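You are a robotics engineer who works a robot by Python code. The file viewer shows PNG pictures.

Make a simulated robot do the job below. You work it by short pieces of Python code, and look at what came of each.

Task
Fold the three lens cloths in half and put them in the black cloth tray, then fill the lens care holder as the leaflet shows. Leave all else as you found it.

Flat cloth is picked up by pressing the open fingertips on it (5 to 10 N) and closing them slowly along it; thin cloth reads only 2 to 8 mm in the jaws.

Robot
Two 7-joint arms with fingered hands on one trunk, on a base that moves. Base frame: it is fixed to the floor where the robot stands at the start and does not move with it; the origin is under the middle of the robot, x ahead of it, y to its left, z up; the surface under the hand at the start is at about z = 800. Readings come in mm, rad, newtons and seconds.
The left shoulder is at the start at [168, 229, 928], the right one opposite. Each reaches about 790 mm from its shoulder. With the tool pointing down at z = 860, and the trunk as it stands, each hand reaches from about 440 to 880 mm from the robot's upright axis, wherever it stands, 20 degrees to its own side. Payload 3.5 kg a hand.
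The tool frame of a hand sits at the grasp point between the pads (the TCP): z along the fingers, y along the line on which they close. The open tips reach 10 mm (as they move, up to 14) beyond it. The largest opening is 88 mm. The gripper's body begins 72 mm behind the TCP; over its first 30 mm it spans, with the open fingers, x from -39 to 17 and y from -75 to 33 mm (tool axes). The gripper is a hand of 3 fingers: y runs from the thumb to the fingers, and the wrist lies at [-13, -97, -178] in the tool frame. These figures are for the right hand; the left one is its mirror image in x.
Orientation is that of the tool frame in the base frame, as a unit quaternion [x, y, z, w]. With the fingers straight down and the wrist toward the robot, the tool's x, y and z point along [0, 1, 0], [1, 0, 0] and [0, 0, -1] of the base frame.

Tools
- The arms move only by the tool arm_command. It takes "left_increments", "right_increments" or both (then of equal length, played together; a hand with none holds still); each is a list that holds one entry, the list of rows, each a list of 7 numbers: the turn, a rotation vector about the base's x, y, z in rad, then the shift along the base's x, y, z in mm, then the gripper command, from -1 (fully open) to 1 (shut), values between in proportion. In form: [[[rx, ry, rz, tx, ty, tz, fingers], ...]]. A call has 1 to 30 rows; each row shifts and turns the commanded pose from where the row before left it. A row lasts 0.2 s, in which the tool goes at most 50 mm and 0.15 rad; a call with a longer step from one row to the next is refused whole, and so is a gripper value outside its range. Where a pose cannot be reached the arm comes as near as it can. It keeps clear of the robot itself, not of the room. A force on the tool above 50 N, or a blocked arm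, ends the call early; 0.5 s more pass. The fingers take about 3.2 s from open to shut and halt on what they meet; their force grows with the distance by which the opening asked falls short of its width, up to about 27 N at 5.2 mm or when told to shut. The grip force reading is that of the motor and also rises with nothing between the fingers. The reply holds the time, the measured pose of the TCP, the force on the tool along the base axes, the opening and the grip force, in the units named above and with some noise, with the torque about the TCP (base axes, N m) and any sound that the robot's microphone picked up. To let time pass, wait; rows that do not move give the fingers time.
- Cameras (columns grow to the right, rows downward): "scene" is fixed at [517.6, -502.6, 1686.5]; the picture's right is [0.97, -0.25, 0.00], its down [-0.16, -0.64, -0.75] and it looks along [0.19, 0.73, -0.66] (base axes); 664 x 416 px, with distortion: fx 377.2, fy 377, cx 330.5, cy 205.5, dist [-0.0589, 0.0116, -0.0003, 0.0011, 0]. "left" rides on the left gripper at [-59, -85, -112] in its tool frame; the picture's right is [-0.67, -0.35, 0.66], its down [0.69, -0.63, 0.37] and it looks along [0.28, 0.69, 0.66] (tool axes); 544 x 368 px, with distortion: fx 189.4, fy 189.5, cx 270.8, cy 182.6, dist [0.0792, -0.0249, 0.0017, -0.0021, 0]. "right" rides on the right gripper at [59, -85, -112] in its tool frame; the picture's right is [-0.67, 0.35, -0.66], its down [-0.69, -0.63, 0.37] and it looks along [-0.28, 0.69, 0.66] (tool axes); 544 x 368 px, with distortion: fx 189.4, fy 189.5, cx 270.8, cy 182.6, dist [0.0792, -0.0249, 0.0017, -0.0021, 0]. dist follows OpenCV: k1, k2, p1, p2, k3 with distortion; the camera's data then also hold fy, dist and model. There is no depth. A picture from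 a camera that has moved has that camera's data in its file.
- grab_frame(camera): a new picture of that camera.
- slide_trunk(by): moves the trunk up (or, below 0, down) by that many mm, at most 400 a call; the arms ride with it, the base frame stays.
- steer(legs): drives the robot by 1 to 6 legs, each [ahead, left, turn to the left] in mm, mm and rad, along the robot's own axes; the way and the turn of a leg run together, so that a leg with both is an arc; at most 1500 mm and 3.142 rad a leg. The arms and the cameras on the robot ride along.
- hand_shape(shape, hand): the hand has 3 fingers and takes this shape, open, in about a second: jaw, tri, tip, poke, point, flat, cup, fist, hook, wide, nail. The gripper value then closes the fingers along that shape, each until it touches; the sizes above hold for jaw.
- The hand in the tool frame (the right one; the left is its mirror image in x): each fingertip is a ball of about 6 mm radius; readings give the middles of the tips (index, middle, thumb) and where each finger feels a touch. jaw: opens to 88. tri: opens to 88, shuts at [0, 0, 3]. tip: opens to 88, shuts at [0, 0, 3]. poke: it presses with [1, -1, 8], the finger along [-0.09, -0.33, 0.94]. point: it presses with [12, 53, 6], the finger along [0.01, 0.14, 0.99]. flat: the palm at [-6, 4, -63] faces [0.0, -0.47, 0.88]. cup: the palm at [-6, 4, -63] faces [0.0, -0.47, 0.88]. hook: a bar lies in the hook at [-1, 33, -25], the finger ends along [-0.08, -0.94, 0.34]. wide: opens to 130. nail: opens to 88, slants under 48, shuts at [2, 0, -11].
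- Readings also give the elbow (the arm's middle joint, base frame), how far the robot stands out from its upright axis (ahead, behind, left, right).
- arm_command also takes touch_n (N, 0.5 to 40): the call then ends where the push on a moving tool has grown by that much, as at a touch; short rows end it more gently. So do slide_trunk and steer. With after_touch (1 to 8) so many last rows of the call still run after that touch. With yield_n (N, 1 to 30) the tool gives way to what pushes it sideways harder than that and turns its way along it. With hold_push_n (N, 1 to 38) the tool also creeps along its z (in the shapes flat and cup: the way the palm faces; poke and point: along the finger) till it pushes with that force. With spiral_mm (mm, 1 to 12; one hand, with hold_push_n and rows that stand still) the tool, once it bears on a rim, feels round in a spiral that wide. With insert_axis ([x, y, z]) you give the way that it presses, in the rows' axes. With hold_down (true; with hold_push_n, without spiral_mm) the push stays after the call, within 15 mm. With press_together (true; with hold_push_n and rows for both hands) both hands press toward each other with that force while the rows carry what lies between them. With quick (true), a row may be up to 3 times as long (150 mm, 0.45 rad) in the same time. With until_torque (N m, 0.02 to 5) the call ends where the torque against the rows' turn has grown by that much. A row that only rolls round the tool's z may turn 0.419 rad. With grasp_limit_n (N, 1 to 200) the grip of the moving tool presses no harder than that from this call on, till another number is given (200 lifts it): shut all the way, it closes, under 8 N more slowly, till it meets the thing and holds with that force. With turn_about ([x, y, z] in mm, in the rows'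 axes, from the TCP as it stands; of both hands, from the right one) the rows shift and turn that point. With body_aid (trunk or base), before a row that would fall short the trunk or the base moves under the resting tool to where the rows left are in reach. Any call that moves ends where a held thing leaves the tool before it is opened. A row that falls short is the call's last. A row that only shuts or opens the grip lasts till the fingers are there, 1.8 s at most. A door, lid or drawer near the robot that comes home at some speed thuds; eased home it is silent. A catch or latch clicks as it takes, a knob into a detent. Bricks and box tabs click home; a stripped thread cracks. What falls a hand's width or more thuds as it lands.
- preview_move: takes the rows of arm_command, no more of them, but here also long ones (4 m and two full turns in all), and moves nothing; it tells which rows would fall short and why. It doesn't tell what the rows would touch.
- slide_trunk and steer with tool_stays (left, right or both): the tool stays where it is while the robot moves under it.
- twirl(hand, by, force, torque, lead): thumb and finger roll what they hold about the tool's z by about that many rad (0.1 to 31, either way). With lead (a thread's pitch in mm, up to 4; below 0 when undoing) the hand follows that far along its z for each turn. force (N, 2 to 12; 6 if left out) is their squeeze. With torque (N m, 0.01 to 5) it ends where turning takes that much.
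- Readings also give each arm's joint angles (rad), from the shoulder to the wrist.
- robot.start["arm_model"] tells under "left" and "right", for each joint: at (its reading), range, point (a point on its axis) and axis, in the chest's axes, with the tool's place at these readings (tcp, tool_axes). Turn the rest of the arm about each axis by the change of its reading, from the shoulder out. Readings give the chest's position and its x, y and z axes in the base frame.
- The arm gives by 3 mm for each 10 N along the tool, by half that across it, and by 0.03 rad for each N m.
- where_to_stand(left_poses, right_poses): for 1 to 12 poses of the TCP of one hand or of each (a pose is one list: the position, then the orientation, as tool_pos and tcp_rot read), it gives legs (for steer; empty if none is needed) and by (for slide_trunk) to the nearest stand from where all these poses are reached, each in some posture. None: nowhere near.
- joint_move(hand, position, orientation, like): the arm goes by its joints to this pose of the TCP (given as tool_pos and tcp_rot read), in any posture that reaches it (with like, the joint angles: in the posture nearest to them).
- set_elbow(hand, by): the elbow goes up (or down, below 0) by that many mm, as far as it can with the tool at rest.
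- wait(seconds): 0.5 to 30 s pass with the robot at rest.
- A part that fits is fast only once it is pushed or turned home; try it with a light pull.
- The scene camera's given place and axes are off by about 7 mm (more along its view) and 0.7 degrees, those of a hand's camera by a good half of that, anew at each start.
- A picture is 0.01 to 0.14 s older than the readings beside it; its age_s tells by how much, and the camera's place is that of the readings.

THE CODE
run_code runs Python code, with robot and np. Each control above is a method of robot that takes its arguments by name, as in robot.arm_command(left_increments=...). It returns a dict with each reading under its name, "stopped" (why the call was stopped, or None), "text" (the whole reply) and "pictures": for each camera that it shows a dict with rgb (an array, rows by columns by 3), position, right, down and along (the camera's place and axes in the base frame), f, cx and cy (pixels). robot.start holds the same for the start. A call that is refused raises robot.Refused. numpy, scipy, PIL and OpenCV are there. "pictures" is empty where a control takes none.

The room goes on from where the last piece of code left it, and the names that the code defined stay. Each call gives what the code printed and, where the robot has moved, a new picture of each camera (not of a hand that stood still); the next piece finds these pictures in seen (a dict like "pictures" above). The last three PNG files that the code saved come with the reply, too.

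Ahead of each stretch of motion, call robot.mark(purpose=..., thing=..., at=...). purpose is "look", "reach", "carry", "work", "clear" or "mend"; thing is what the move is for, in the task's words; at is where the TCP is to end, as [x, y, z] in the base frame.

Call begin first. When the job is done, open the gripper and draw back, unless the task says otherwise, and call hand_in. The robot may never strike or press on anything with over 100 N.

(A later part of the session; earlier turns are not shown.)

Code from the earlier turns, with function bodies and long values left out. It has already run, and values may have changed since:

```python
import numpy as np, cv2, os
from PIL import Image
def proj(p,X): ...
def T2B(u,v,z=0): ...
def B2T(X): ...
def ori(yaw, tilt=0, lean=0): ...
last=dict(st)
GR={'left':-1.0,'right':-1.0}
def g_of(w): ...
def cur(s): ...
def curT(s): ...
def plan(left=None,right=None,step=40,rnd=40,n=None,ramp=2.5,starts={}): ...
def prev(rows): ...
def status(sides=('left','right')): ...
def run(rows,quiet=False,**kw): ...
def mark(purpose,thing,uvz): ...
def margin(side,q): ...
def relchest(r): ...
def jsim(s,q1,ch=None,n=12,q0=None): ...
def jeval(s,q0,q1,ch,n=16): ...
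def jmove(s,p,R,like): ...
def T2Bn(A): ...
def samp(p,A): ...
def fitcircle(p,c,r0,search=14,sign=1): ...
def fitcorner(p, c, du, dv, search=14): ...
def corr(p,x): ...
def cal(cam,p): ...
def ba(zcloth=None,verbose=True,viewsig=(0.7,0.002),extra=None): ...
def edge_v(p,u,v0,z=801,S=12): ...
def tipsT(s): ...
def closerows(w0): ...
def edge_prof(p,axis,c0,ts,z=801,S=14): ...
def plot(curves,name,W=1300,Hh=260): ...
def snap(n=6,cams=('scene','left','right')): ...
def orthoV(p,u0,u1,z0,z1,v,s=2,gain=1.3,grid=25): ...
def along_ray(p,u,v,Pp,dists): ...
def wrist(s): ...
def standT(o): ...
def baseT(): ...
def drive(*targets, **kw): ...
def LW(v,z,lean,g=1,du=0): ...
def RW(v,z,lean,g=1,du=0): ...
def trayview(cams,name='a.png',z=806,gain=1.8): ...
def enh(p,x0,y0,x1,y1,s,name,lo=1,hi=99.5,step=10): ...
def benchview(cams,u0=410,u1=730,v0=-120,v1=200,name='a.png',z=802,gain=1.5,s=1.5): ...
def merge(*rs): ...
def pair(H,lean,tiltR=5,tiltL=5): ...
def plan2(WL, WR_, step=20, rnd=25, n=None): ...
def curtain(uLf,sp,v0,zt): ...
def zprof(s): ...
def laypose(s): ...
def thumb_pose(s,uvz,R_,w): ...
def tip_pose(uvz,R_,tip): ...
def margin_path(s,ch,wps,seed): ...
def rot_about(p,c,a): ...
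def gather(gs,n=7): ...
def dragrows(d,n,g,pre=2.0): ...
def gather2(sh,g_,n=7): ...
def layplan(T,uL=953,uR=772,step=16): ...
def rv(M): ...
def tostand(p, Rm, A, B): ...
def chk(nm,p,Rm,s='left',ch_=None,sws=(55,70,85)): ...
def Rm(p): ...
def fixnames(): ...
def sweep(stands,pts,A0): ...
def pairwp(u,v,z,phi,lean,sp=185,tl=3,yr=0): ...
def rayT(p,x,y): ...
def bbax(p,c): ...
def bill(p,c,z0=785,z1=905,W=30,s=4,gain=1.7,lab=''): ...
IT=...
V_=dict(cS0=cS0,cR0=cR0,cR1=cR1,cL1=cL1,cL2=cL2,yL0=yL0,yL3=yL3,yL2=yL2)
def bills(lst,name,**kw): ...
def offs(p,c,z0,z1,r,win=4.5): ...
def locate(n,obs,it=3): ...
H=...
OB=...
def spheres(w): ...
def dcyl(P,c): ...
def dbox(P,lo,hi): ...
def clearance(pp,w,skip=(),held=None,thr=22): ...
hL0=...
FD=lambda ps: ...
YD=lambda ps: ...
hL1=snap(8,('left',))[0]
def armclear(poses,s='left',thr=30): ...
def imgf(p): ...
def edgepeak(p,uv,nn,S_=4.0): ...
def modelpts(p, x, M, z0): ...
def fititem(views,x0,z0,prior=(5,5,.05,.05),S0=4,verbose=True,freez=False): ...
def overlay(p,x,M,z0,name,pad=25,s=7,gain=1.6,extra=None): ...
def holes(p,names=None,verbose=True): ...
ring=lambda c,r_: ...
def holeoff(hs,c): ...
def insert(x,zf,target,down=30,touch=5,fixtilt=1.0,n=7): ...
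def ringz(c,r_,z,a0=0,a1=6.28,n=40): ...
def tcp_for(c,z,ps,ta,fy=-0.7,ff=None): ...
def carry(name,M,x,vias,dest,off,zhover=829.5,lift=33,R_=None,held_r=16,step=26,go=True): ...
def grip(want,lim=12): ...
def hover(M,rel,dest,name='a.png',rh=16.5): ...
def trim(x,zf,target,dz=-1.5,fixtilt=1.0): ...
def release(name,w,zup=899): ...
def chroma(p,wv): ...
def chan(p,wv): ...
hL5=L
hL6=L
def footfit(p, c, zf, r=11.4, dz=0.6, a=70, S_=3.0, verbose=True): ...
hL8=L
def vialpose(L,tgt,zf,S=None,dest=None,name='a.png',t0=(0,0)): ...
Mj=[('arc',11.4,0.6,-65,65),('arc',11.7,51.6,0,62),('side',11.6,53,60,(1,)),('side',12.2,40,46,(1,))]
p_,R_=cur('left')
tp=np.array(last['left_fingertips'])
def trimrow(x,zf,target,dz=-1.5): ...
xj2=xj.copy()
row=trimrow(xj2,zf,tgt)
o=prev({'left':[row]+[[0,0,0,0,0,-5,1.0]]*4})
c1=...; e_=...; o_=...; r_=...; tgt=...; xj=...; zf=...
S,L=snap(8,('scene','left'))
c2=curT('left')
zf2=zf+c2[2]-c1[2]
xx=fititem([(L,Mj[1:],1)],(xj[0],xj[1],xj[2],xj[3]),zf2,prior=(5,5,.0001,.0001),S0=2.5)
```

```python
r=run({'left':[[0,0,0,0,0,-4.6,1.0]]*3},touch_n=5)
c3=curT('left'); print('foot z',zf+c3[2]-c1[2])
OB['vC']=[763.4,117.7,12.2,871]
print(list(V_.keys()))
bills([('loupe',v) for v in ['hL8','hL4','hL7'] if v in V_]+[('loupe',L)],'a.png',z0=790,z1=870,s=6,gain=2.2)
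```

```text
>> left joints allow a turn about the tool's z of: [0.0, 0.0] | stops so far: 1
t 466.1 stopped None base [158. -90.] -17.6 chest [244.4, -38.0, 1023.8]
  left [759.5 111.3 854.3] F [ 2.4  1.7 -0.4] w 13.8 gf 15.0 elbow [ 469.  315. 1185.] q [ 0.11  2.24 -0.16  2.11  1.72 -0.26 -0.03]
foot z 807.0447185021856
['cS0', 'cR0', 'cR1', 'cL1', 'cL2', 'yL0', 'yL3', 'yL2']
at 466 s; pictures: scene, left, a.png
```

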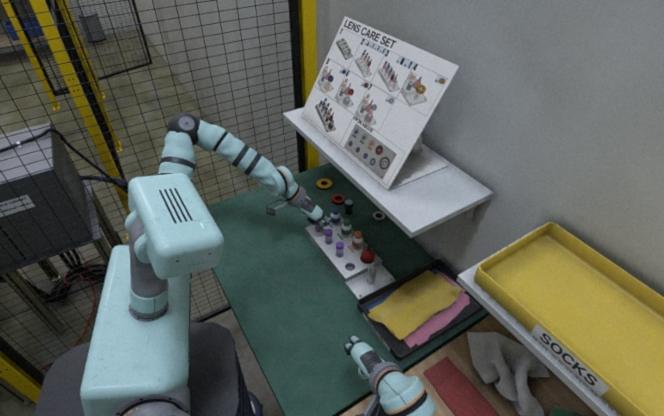

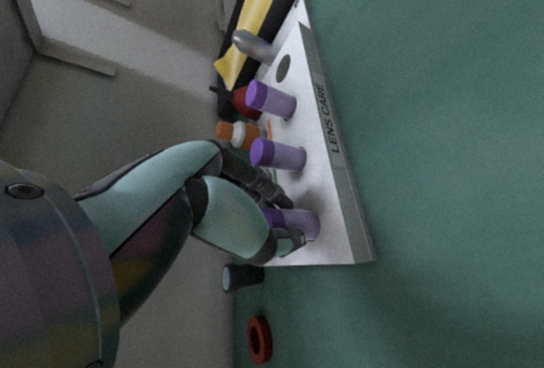

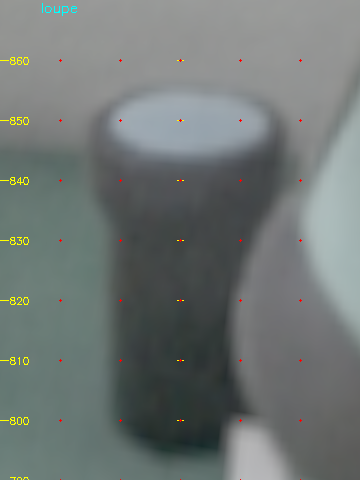

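```python
hs_=[k for k in globals() if k.startswith('hL') or k.startswith('hS')]; print(hs_)
ims=[]
for k in hs_:
    p=globals()[k]
    if not isinstance(p,dict): continue
    uv=proj(p,T2B(903.4,158.6,825))[0]; d=np.linalg.norm(B2T(p['position'])-[903,158,825]); print(k,np.round(uv),round(d),np.round(B2T(p['position'])))
    if 10<uv[0]<534 and 10<uv[1]<358 and d<330: ims.append(bill(p,IT['loupe'],z0=780,z1=875,W=28,s=5,gain=2.3,lab=k))
Image.fromarray(np.hstack(ims)).save('a.png')
```

```text
['hL0', 'hL1', 'hL2', 'hL3', 'hL4', 'hL5', 'hL6', 'hL7', 'hL8']
hL0 [349. 513.] 439 [ 703. -208.  961.]
hL1 [292. 342.] 411 [596. -79. 960.]
hL2 [262. 170.] 299 [627. 198. 934.]
hL3 [293. 245.] 247 [696.  96. 944.]
hL4 [-10000. -10000.] 208 [819. -10. 913.]
hL5 [244. 459.] 323 [704. -77. 921.]
hL6 [228. 192.] 337 [583. 183. 928.]
hL7 [267. 163.] 214 [721. 207. 927.]
hL8 [359.  95.] 133 [852. 234. 922.]
at 466 s; pictures: a.png
```

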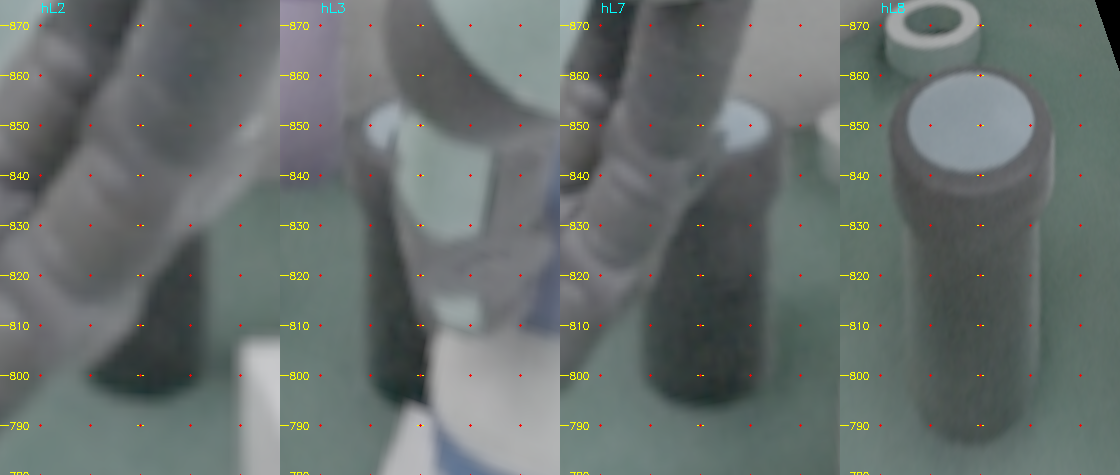

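```python
c0=curT('left'); R0=cur('left')[1]
GL=ori(-55,14,0); gw=g_of(52); gv=g_of(38)
lp=np.array([902.8,158.0]); T=tcp_for(lp,846.5,-55,14,fy=-1.5,ff=2.5); print(T)
wR=[((c0[0],c0[1],888),R0,gv),((812,172,886),None,gw),((872,172,874),None,gw),((T[0],T[1],870),GL,gw)]
rows,poses=plan(left=wR,step=34,rnd=22); prev(rows); clearance(poses['left'],46,skip=('vC',)); armclear(poses)
D=np.array(H['loupe'])-lp+np.array(T[:2])
for nm,vi in [('front',[((858,178,880),None,1),((770,172,880),None,1),((722,140,880),None,1),((720,-30,880),None,1)]),('over',[((858,178,880),None,1),((795,168,893),None,1),((762,135,926),None,1),((760,-40,926),None,1),((D[0],D[1],922),None,1)])]:
    w2=wR+[(T,GL,gw),((T[0],T[1],880),GL,1)]+vi+[((D[0],D[1],880),GL,1),((D[0],D[1],854),GL,1)]
    rows2,poses2=plan(left=w2,step=34,rnd=18); print(nm); prev(rows2); clearance(poses2['left'][14:],30,skip=('loupe',),held=(16,46.5)); armclear(poses2)
```

```text
(901.612484543804, 155.33733084268889, 846.5)
preview: 9 rows every row is in reach
left fingertips at the last pose, as now bent (base frame): [[820.0, 407.0, 865.0], [831.0, 417.0, 870.0], [802.0, 427.0, 868.0]]
clear: {'blue': (-2, 'tip', 3), 'vB': (4, 'fing', 0), 'loupe': (11, 'tip', 6)}
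arm: {} end elbow [ 555.  317. 1002.] q [ 1.02  1.42 -0.49  1.36  1.95 -1.25 -0.26]
front
preview: 24 rows every row is in reach
left fingertips at the last pose, as now bent (base frame): [[754.0, 156.0, 849.0], [765.0, 165.0, 854.0], [735.0, 176.0, 852.0]]
clear: {'blower': (20, 'tip', 9), 'vA': (11, 'tip', 4), 'vB': (11, 'tip', 3), 'vC': (5, 'tip', 0), 'peg': (18, 'fing', 9), 'holder': (17, 'tip', 9), 'held-vA': (16, 834, 5), 'held-vB': (15, 834, 3), 'held-vC': (13, 834, 1)}
arm: {} end elbow [ 558.  215. 1168.] q [-0.72  2.54  0.88  1.91  1.48 -0.59  0.79]
over
preview: 24 rows every row is in reach
left fingertips at the last pose, as now bent (base frame): [[754.0, 155.0, 849.0], [765.0, 165.0, 854.0], [735.0, 175.0, 852.0]]
clear: {'blower': (20, 'tip', 9), 'peg': (18, 'fing', 9), 'holder': (17, 'tip', 9)}
arm: {} end elbow [595. 265. 978.] q [ 1.2   1.22 -0.71  2.06  1.47 -1.47  0.78]
at 466 s; pictures: scene
```

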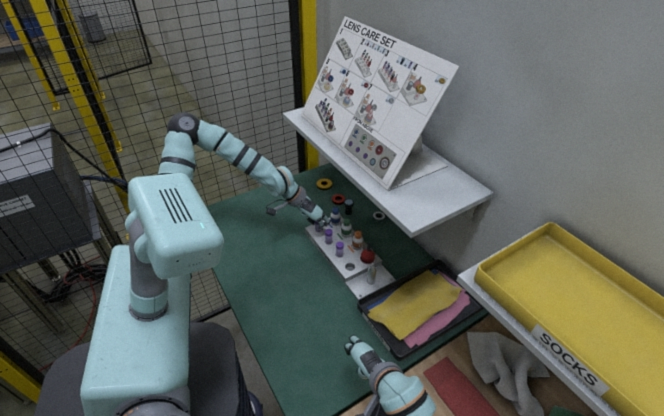

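```python
wR=[((c0[0],c0[1],895),R0,gv),((805,182,892),None,gw),((868,180,876),None,gw),((T[0],T[1],870),GL,gw)]
rows,poses=plan(left=wR,step=32,rnd=20); o=prev(rows); clearance(poses['left'],46,skip=('vC',)); armclear(poses)
if 'every row' in o['text']:
    release('third vial',38,895)
    mark('reach','loupe',T)
    r=run(rows)
    S,L=snap(8,('scene','left')); hL9=L
    ML=[('side',13.0,4,30),('arc',12.6,0.5,-60,60),('side',16,40,48),('arc',12.5,50,-180,180)]
    x=fititem([(L,ML,1)],(lp[0],lp[1],0,0),800,prior=(5,5,.0001,.0001),freez=False)
    overlay(L,x,ML,800,'a.png',gain=2.2,s=8)
```

```text
preview: 10 rows every row is in reach
left fingertips at the last pose, as now bent (base frame): [[820.0, 407.0, 865.0], [832.0, 417.0, 870.0], [802.0, 427.0, 868.0]]
clear: {'blue': (6, 'tip', 3), 'vB': (3, 'fing', 0), 'loupe': (11, 'tip', 8), 'shelf': (21, 'wrist', 6)}
arm: {} end elbow [ 554.  318. 1010.] q [ 1.06  1.45 -0.56  1.36  1.98 -1.21 -0.27]
   >> left joints allow a turn about the tool's z of: [0.0, 0.0] | stops so far: 1
open 37.1
   >> left joints allow a turn about the tool's z of: [1.222, -2.269] | stops so far: 1
t 470.6 stopped None base [158. -90.] -17.6 chest [245.1, -37.7, 1023.7]
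  left [902.  155.1 870.6] F [ 1.4  1.5 -1.5] w 51.6 gf 0.1 elbow [ 552.  320. 1005.] q [ 1.01  1.44 -0.48  1.39  1.95 -1.25 -0.25]
foot [904.86 156.9 ] tilt deg [0. 0.] dz 0.0 [[(0.99, 2), (0.05, 11), (-0.39, 12), (0.48, 11)]]
at 471 s; pictures: scene, left, a.png
```

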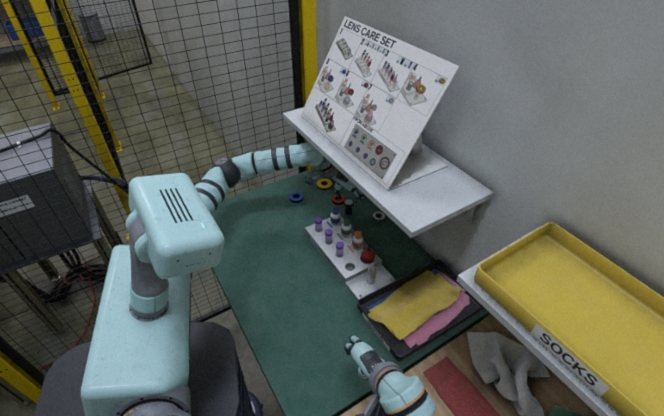

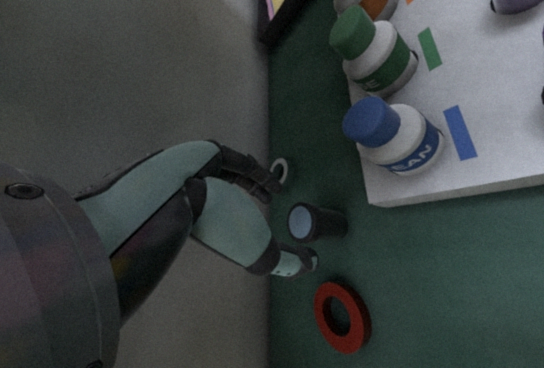

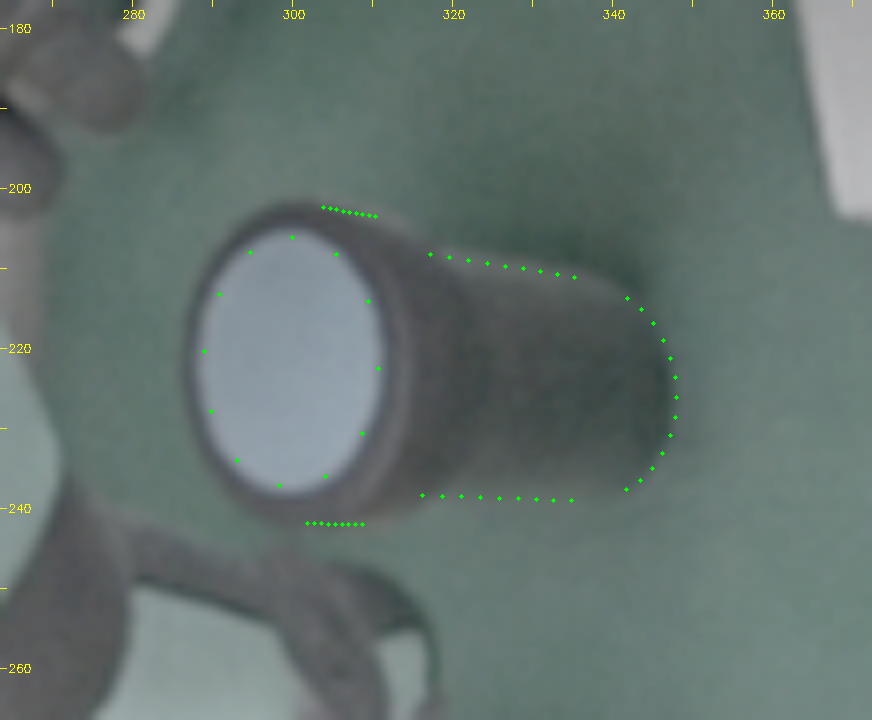

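```python
for z in [848,849,850,851,852]:
    out=[]
    for p in (hL8,hL9):
        o=fitcircle(p,(904,157.5,z),13.2,search=4,sign=-1); out.append((np.round(o[0][:2],2).tolist(),round(o[1],2),round(o[2],2)))
    print(z,out)
Image.fromarray(np.hstack([bill(p,(904.5,157.2),z0=780,z1=870,W=28,s=8,gain=2.3) for p in (hL8,hL9)])).save('a.png')
Image.fromarray(np.hstack([chroma(x) for x in []]) if False else np.hstack([np.clip((lambda im:(im[...,0].astype(float)/(im[...,1]+1.)-0.7)*700)(cv2.GaussianBlur(bill(p,(904.5,157.2),z0=780,z1=870,W=28,s=8,gain=1),(0,0),2)),0,255).astype(np.uint8) for p in (hL8,hL9)])).save('b.png')
```

```text
848 [([907.8, 155.4], np.float64(13.19), np.float64(1.0)), ([907.13, 156.57], np.float64(13.18), np.float64(1.0))]
849 [([907.04, 156.47], np.float64(13.01), np.float64(1.0)), ([906.13, 156.73], np.float64(13.07), np.float64(1.0))]
850 [([906.29, 157.54], np.float64(12.83), np.float64(1.0)), ([905.14, 156.9], np.float64(12.95), np.float64(1.0))]
851 [([905.54, 158.61], np.float64(12.65), np.float64(1.0)), ([904.14, 157.06], np.float64(12.84), np.float64(1.0))]
852 [([904.78, 159.68], np.float64(12.48), np.float64(1.0)), ([903.15, 157.22], np.float64(12.73), np.float64(1.0))]
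at 471 s; pictures: a.png, b.png
```

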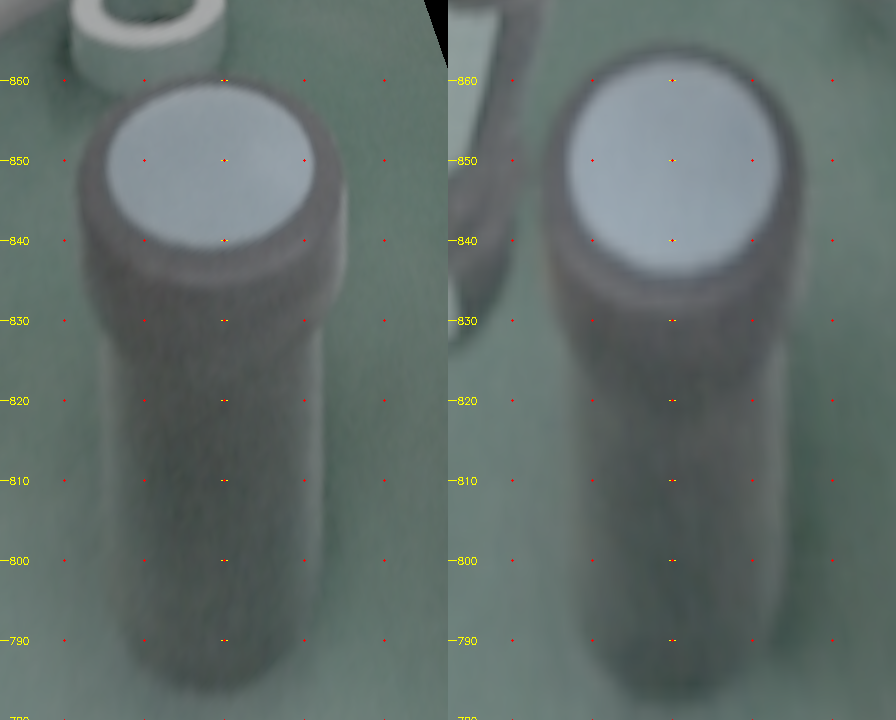

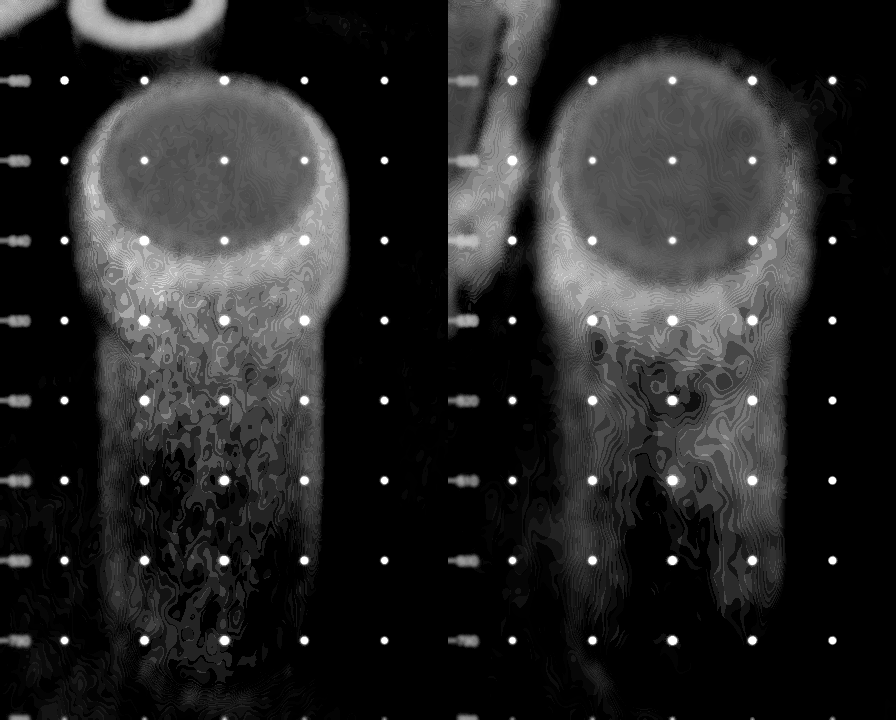

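```python
lp=np.array([905.7,156.8]); T=tcp_for(lp,845.3,-55,14,fy=-1.3,ff=2.2)
mark('reach','loupe',T)
rows,poses=plan(left=[((T[0],T[1],862),GL,gw),(T,GL,g_of(48))],step=14,rnd=6)
r=run(rows,touch_n=6)
S,L=snap(6,('scene','left')); hL10=L
ML=[('side',13.8,4,26),('arc',13.2,0.5,-60,60),('arc',13.05,49,90,180)]
x=fititem([(L,ML,1)],(lp[0],lp[1],0,0),800,prior=(5,5,.0001,.0001))
overlay(L,x,ML,800,'a.png',gain=2.2,s=8)
print(tipsT('left') if 'tipsT' in globals() else '')
```

```text
>> left joints allow a turn about the tool's z of: [1.047, -2.269] | stops so far: 1
t 472.0 stopped None base [158. -90.] -17.6 chest [245.1, -37.6, 1023.7]
  left [904.5 154.5 844.9] F [ 1.1 -0.  -0.9] w 47.6 gf 0.1 elbow [552. 319. 993.] q [ 0.97  1.41 -0.48  1.38  1.91 -1.2  -0.28]
foot [905.6 156.3] tilt deg [0. 0.] dz 0.0 [[(0.92, 7), (0.14, 11), (0.12, 11)]]
[[917.3056383  128.48516734 840.66061212]
 [929.33909855 135.55264827 843.56862655]
 [886.87357612 180.17280551 842.21549216]]
at 472 s; pictures: scene, left, a.png
```

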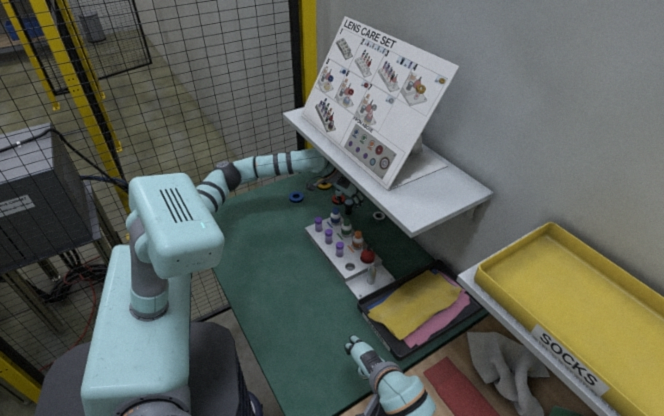

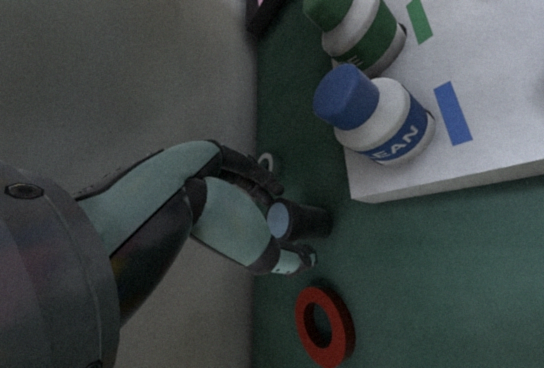

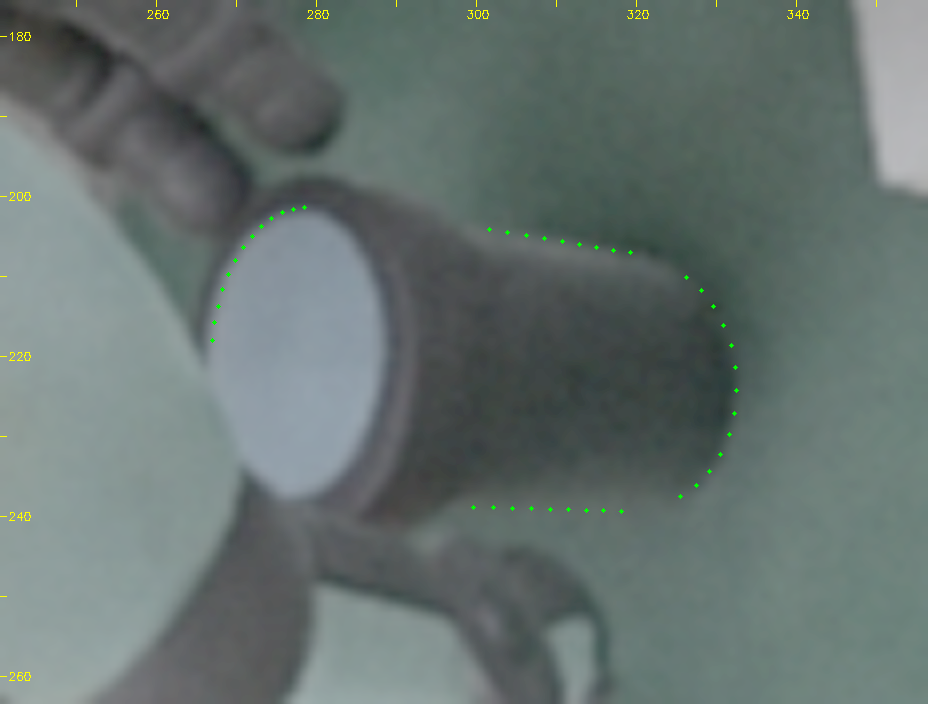

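```python
r=grip(curT('left'),lim=15)
S,L=snap(8,('scene','left')); hL11=L
ML=[('side',13.8,4,22,(1,)),('arc',13.2,0.5,-60,60),('arc',13.05,49,-10,130)]
x=fititem([(L,ML,1)],(905.6,156.3,0,0),800,prior=(5,5,.03,.03))
overlay(L,x,ML,800,'a.png',gain=2.2,s=8)
c0=curT('left'); print(np.round(x[:2]-c0[:2],2)); print(tipsT('left'))
vias=[(860,180,33),(798,170,46),(764,136,80),(762,-40,80),(764,-63,74)]
rows,tg,rel,ok=carry('loupe',ML,x,vias,H['loupe'],(0.2,-1.1),lift=33,step=32,held_r=16.7)
print(tg,rel,ok)
```

```text
>> left joints allow a turn about the tool's z of: [1.047, -2.269] | stops so far: 1
grip at [904.5 154.5 845. ] w 27.2 gf 14.6 [[-6.1, 18.5, 2.7], [10.7, 18.5, 3.1], [0.6, -20.0, 1.5]] touch [[-4.2, 15.2, 3.1], [9.6, 16.1, 3.3], [0.2, -17.0, 1.5]]
foot [905.42 155.05] tilt deg [1.7 3.1] dz 0.0 [[(0.12, 9), (0.0, 12), (0.01, 13)]]
[0.96 0.53]
[[910.76517728 136.35799991 840.86490448]
 [924.19399187 145.74221631 844.60701902]
 [893.78727136 171.46094223 843.71343937]]
preview: 17 rows every row is in reach
left fingertips at the last pose, as now bent (base frame): [[759.0, 151.0, 870.0], [770.0, 163.0, 874.0], [733.0, 179.0, 873.0]]
clear: {'blue': (14, 'fing', 4), 'shelf': (15, 'wrist', 4), 'held-vC': (8, 865, 6)}
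arm: {} end elbow [598. 264. 988.] q [ 1.24  1.23 -0.69  2.06  1.54 -1.52  0.78]
[763.64479438 -64.4260922  874.5       ] [  0.95520562   0.5260922  -45.        ] True
at 474 s; pictures: scene, left, a.png
```

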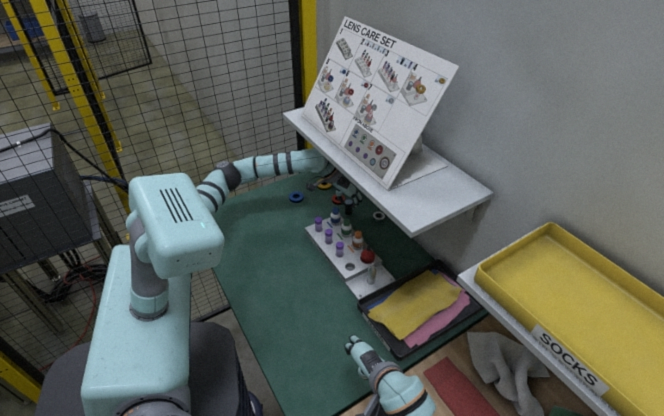

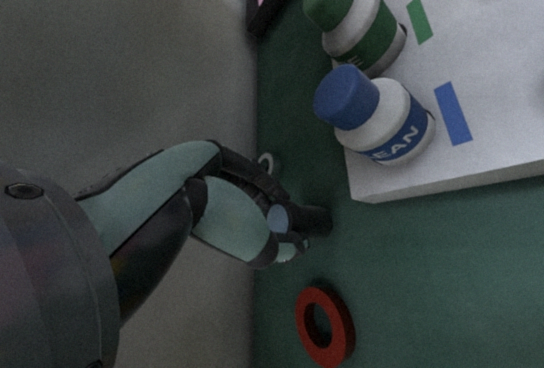

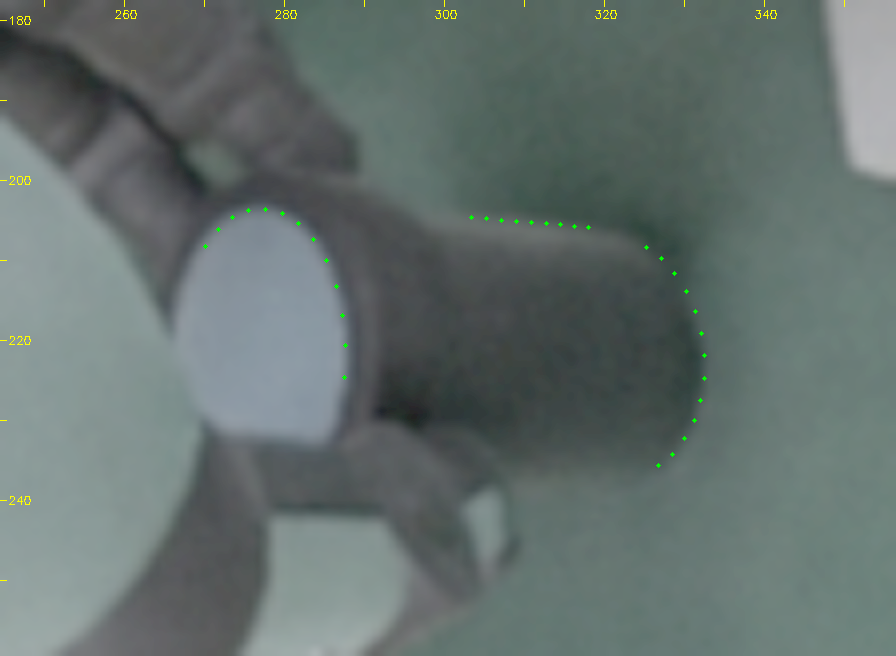

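```python
vias=[(862,184,33),(796,182,47),(764,156,81),(762,-38,81),(764,-63,76)]
rows,tg,rel,ok=carry('loupe',ML,x,vias,H['loupe'],(0.2,-1.1),lift=33,step=32,held_r=16.7)
if ok:
    mark('carry','loupe',(tg[0],tg[1],tg[2]-22))
    r=run(rows)
    print(last['left_fingertips'],last.get('left_touch'))
    S,L=snap(8,('scene','left')); c1=curT('left'); zf=c1[2]+rel[2]; hL12=L
    xj=fititem([(L,ML,1)],(c1[0]+rel[0],c1[1]+rel[1],x[2],x[3]),zf); hs=holes(L)
    tgt=np.array(H['loupe'])+[0.3,-1.0]
    overlay(L,xj,ML,zf,'a.png',extra=ringz(tgt,14.5,825.4),gain=2.0,s=9)
```

```text
preview: 17 rows every row is in reach
left fingertips at the last pose, as now bent (base frame): [[759.0, 151.0, 870.0], [769.0, 162.0, 874.0], [733.0, 178.0, 873.0]]
clear: {'blue': (19, 'fing', 4), 'shelf': (15, 'wrist', 3), 'held-vC': (19, 870, 6)}
arm: {} end elbow [ 550.  216. 1181.] q [-0.62  2.54  0.83  1.92  1.59 -0.59  0.72]
   >> left joints allow a turn about the tool's z of: [0.0, 0.0] | stops so far: 1
t 478.1 stopped None base [158. -90.] -17.6 chest [244.9, -38.4, 1023.7]
  left [764.3 -64.  874.5] F [ 1.5  0.5 -0.8] w 25.8 gf 14.6 elbow [ 545.  213. 1191.] q [-0.56  2.55  0.75  1.94  1.59 -0.55  0.72]
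[[-5.1, 15.8, 2.6], [9.5, 18.8, 3.2], [0.5, -20.7, 1.3]] [[-3.3, 13.3, 2.0], [7.2, 14.7, 2.5], [0.7, -17.0, 3.2]]
foot [765.14 -63.45] tilt deg [5.  6.7] dz 0.0 [[(-1.33, 3), (0.16, 11), (0.03, 11)]]
  hole orange off [3.84 0.21] r 21.4 good 0.31
  hole blower off [-0.97 -7.52] r 23.46 good 0.21
  hole v3 off [-0.31 -1.12] r 13.51 good 0.5
  hole loupe off [-0.49 -1.66] r 14.86 good 0.54
at 478 s; pictures: scene, left, a.png
```

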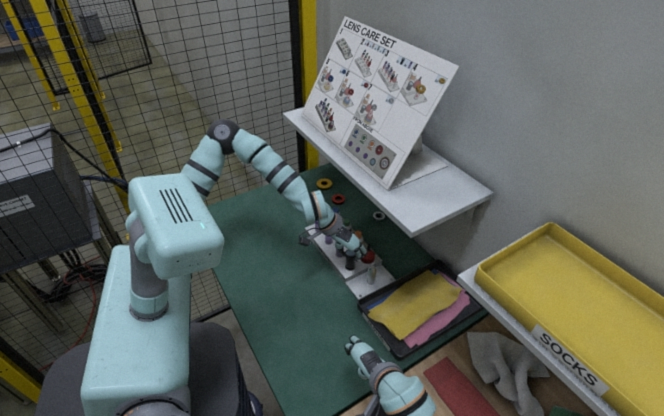

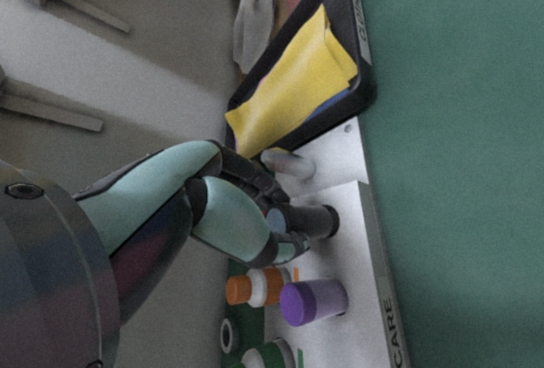

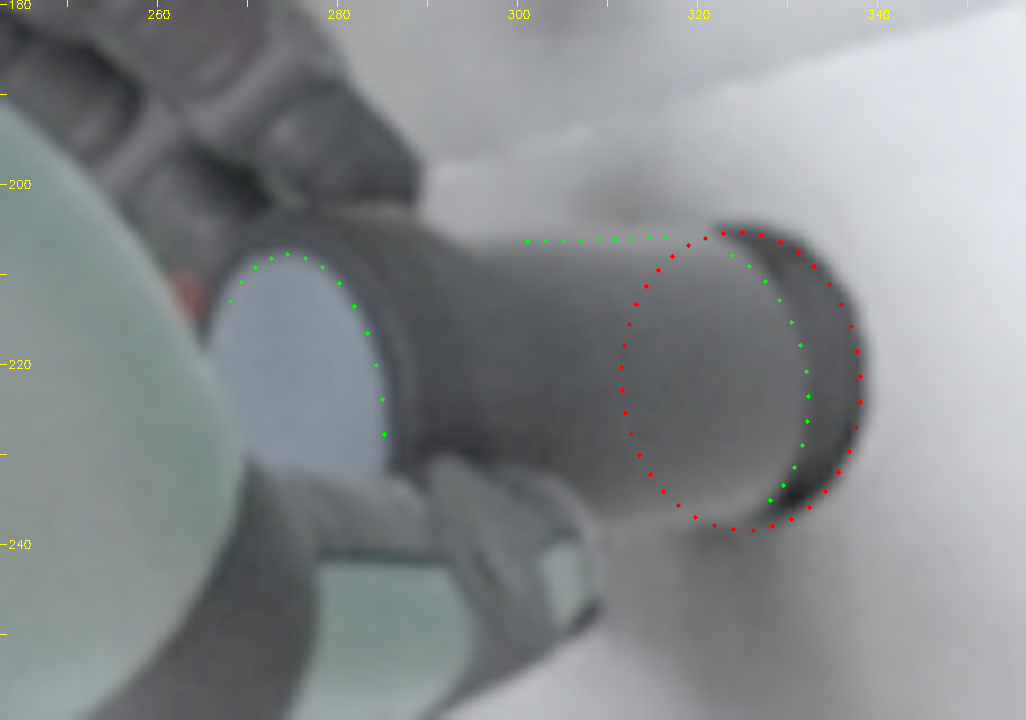

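```python
S,L=snap(10,('scene','left'))
ML2=[('arc',13.2,0.5,-55,62),('arc',13.05,49,-25,140),('side',16.7,39,46,(1,))]
xa=fititem([(L,ML2,1)],xj[:4],zf,prior=(5,5,.1,.1),S0=2.5)
xb=fititem([(L,ML2,1)],xj[:4],zf,prior=(5,5,.1,.1),S0=2.5,freez=True)
# the hole from its near rim
hx=fititem([(L,[('arc',14.6,0,-75,75)],1)],(764.0,-64.3,0,0),825.4,prior=(5,5,.0001,.0001),S0=2.0)
overlay(L,xa,ML2+[('side',13.8,3,32)],zf,'a.png',extra=ringz(hx[:2],14.6,825.4),gain=1.6,s=10)
uv=proj(S,T2B(764,-63,845))[0]
overlay(S,xa,[('side',13.8,3,32),('arc',13.2,0.5,-90,90)],zf,'b.png',extra=ringz(H['loupe'],14.6,825.4),gain=1.6,s=14,pad=16)
for p in (hL0,hL1,hL5,hL6): 
    o=holes(p,['loupe'])
```

```text
foot [764.93 -64.39] tilt deg [5.4 7.3] dz 0.0 [[(0.04, 12), (0.01, 12), (0.25, 6)]]
foot [763.88 -63.96] tilt deg [4.4 7.4] dz 1.69 [[(0.05, 11), (-0.05, 13), (0.25, 5)]]
foot [763.59 -64.42] tilt deg [ 0. -0.] dz 0.0 [[(0.01, 12)]]
  hole loupe off [-1.39 -1.96] r 14.67 good 1.0
  hole loupe off [-0.69 -2.07] r 14.89 good 1.0
at 478 s; pictures: a.png, b.png
```

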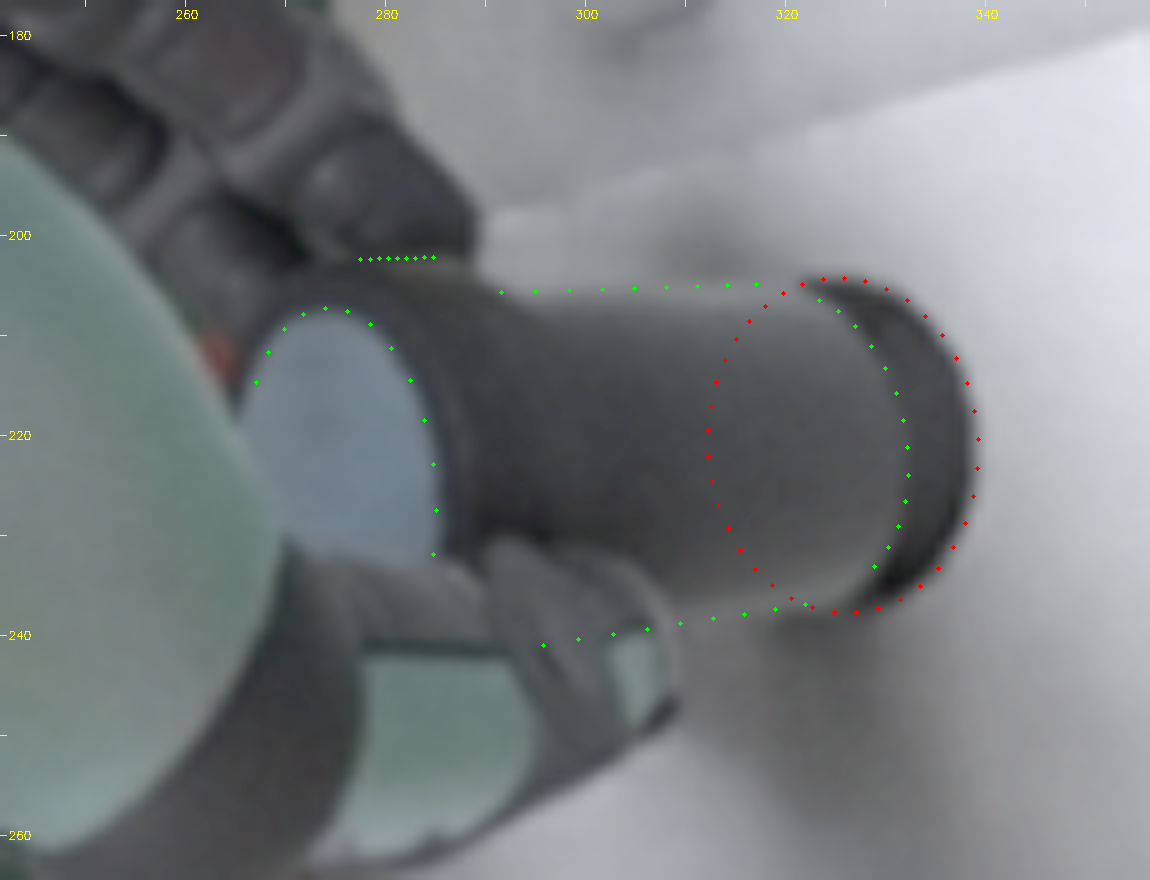

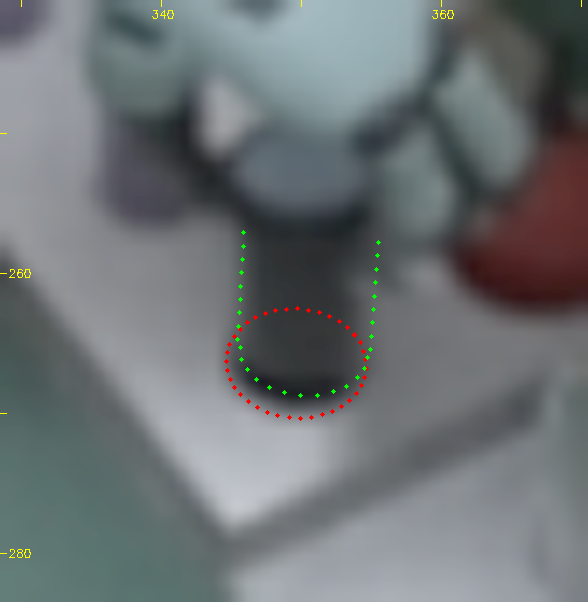

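```python
xm=(xa+xb)/2; zf2=zf+0.6; tgt=hx[:2].copy()
row=trimrow(xm,zf2,tgt,-1.5); print(np.round(row,3),np.linalg.norm(row[:3]))
half=[a/2 for a in row[:6]]+[1.0]
o=prev({'left':[half,half]+[[0,0,0,0,0,-5,1.0]]*4})
if 'every row' in o['text']:
    T0=curT('left'); R0=cur('left')[1]; v=np.array([xm[0],xm[1],zf2])-T0
    r=run({'left':[half,half]})
    rel=B2T(cur('left')[1]@R0.T@T2B(*v)); c1=curT('left'); zf=c1[2]+rel[2]
    S,L=snap(10,('scene','left'))
    xa=fititem([(L,ML2,1)],(c1[0]+rel[0],c1[1]+rel[1],0,0),zf,prior=(5,5,.1,.1),S0=3)
    xb=fititem([(L,ML2,1)],xa[:4],zf,prior=(5,5,.1,.1),S0=2.5,freez=True)
    hx=fititem([(L,[('arc',14.6,0,-75,75)],1)],(763.6,-64.4,0,0),825.4,prior=(5,5,.0001,.0001),S0=1.5)
    print(zf,last['left_fingertips'],last.get('left_touch'))
    overlay(L,xa,ML2+[('side',13.8,3,32)],zf,'a.png',extra=ringz(hx[:2],14.6,825.4),gain=1.6,s=10)
    xs_=xa.copy(); xs_[:2]+=np.array(H['loupe'])-hx[:2]
    overlay(S,xs_,[('side',13.8,3,32),('arc',13.2,0.5,-90,90),('arc',13.05,49,-120,120)],zf,'b.png',extra=ringz(H['loupe'],14.6,825.4),gain=1.6,s=14,pad=16)
```

```text
[ 0.146 -0.043  0.    -2.631 -6.977 -1.482  1.   ] 0.15259417774316753
preview: 6 rows every row is in reach
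left fingertips at the last pose, as now bent (base frame): [[756.0, 146.0, 848.0], [766.0, 155.0, 853.0], [729.0, 172.0, 852.0]]
   >> left joints allow a turn about the tool's z of: [0.698, -0.524] | stops so far: 1
t 479.0 stopped None base [158. -90.] -17.6 chest [244.6, -38.4, 1024.7]
  left [759.3 -69.8 873.2] F [ 1.   1.5 -1.8] w 25.8 gf 15.5 elbow [ 556.  209. 1176.] q [-0.69  2.55  0.96  1.97  1.46 -0.83  0.9 ]
foot [758.36 -65.81] tilt deg [4.4 1.7] dz 0.0 [[(-0.14, 8), (0.07, 9), (0.07, 5)]]
foot [753.48 -64.43] tilt deg [1.8 1.4] dz 5.62 [[(0.02, 13), (0.07, 12), (-0.01, 6)]]
foot [763.2  -64.51] tilt deg [ 0. -0.] dz 0.0 [[(0.0, 13)]]
829.2742334435493 [[-5.1, 15.8, 2.6], [9.5, 18.8, 3.2], [0.5, -20.7, 1.3]] [[-2.9, 13.3, 1.8], [7.8, 14.6, 3.2], [0.7, -16.9, 3.4]]
at 479 s; pictures: scene, left, a.png, b.png
```

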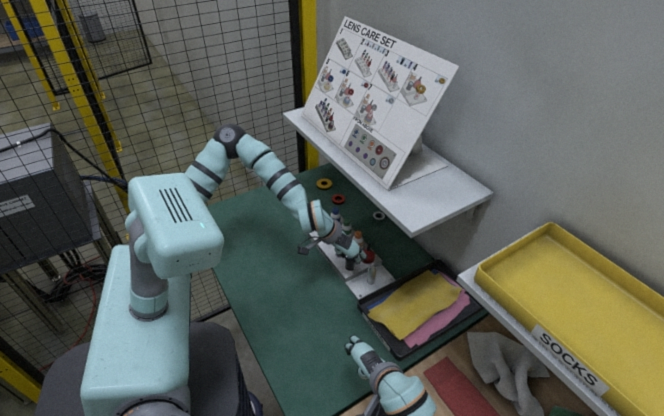

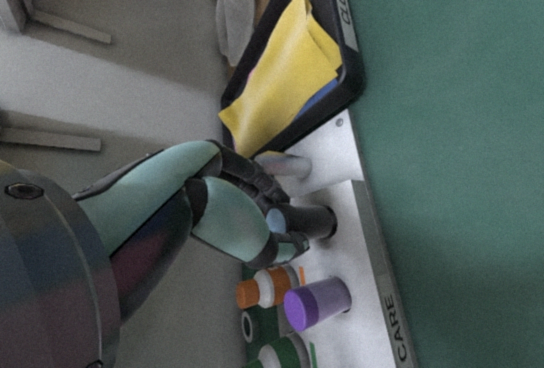

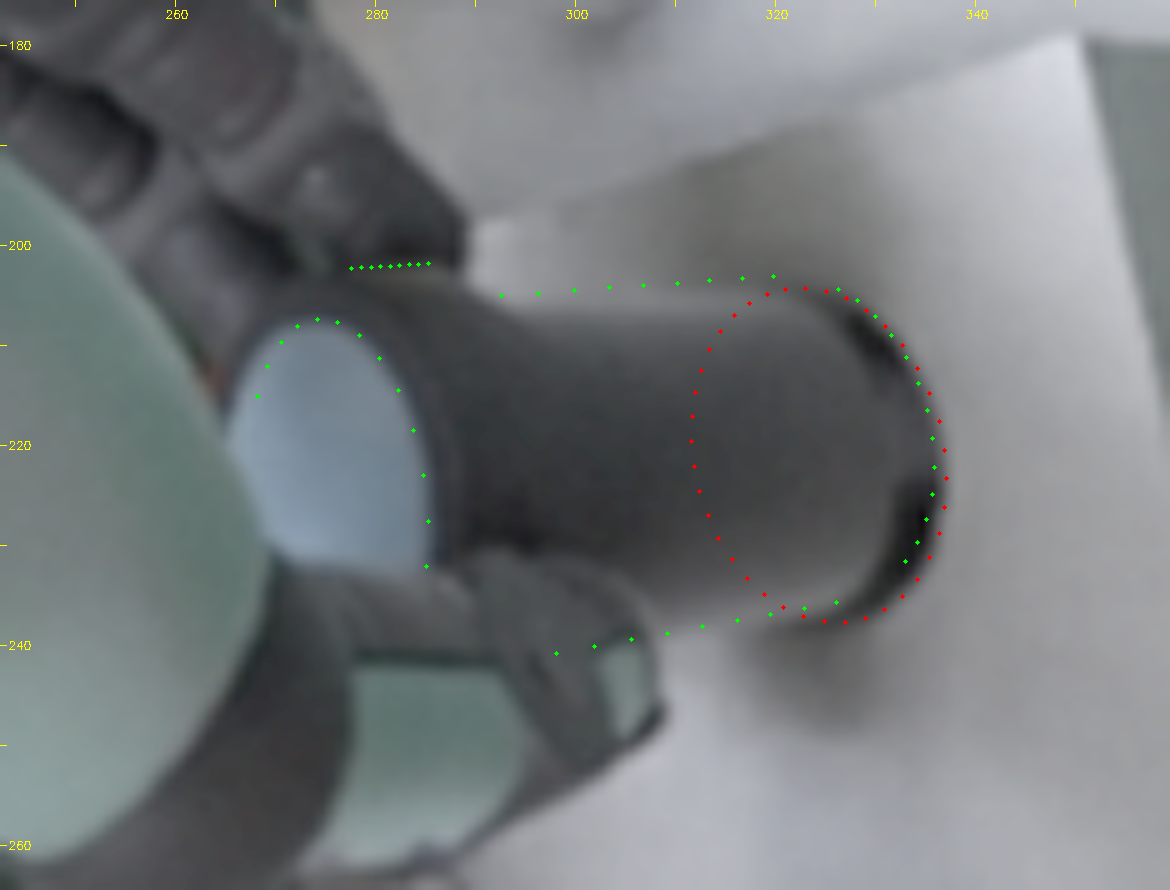

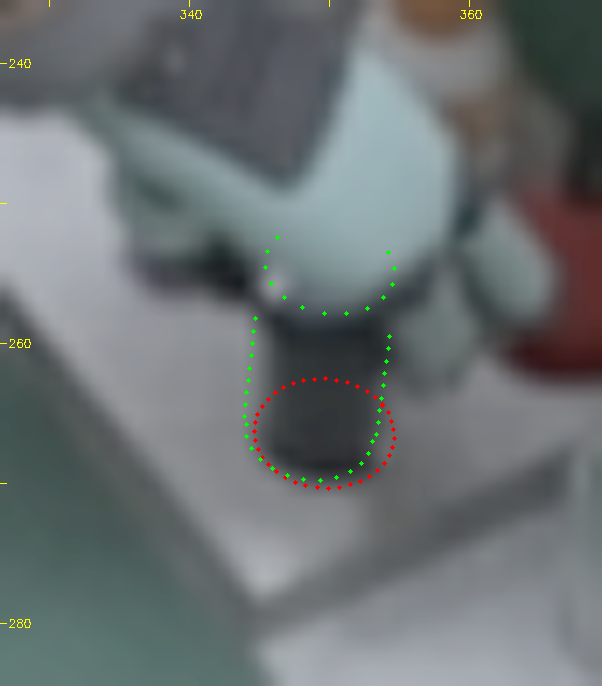

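```python
xp=np.r_[c1[:2]+rel[:2],0,0,0]; print(xp,hx[:2])
c=footfit(L,xp[:2],zf,r=13.2,dz=0.5,a=62,S_=2.0)
top=fititem([(L,ML2[1:],1)],xp[:4],zf,prior=(5,5,.0001,.0001),S0=2.0)
overlay(L,xp,ML2+[('side',13.8,3,32)],zf,'a.png',extra=ringz(hx[:2],14.6,825.4),gain=1.8,s=10)
o_,r_,e_=offs(S,H['loupe'],zf+3,zf+16,13.2); print(o_,r_,e_,(xp[:2]-hx[:2])@e_[:2])
xs_=xp.copy(); xs_[:2]+=np.array(H['loupe'])-hx[:2]
overlay(S,xs_,[('side',13.8,3,32),('arc',13.2,0.5,-90,90)],zf,'b.png',extra=ringz(H['loupe'],14.6,825.4),gain=1.6,s=14,pad=16)
```

```text
[763.06064339 -64.47858809   0.           0.           0.        ] [763.19508651 -64.50876349]
footfit [762.87 -64.62] res [-0.3 -0.1  0.1  0.2 -0.1 -0.2  0.3 -0.1 -0.2]
foot [763.27 -64.73] tilt deg [-0.  0.] dz 0.0 [[(-0.1, 11), (0.2, 6)]]
-1.1277593235942351 11.998922140961088 [ 0.80648166 -0.59125911  0.        ] -0.12626738449458697
at 479 s; pictures: a.png, b.png
```

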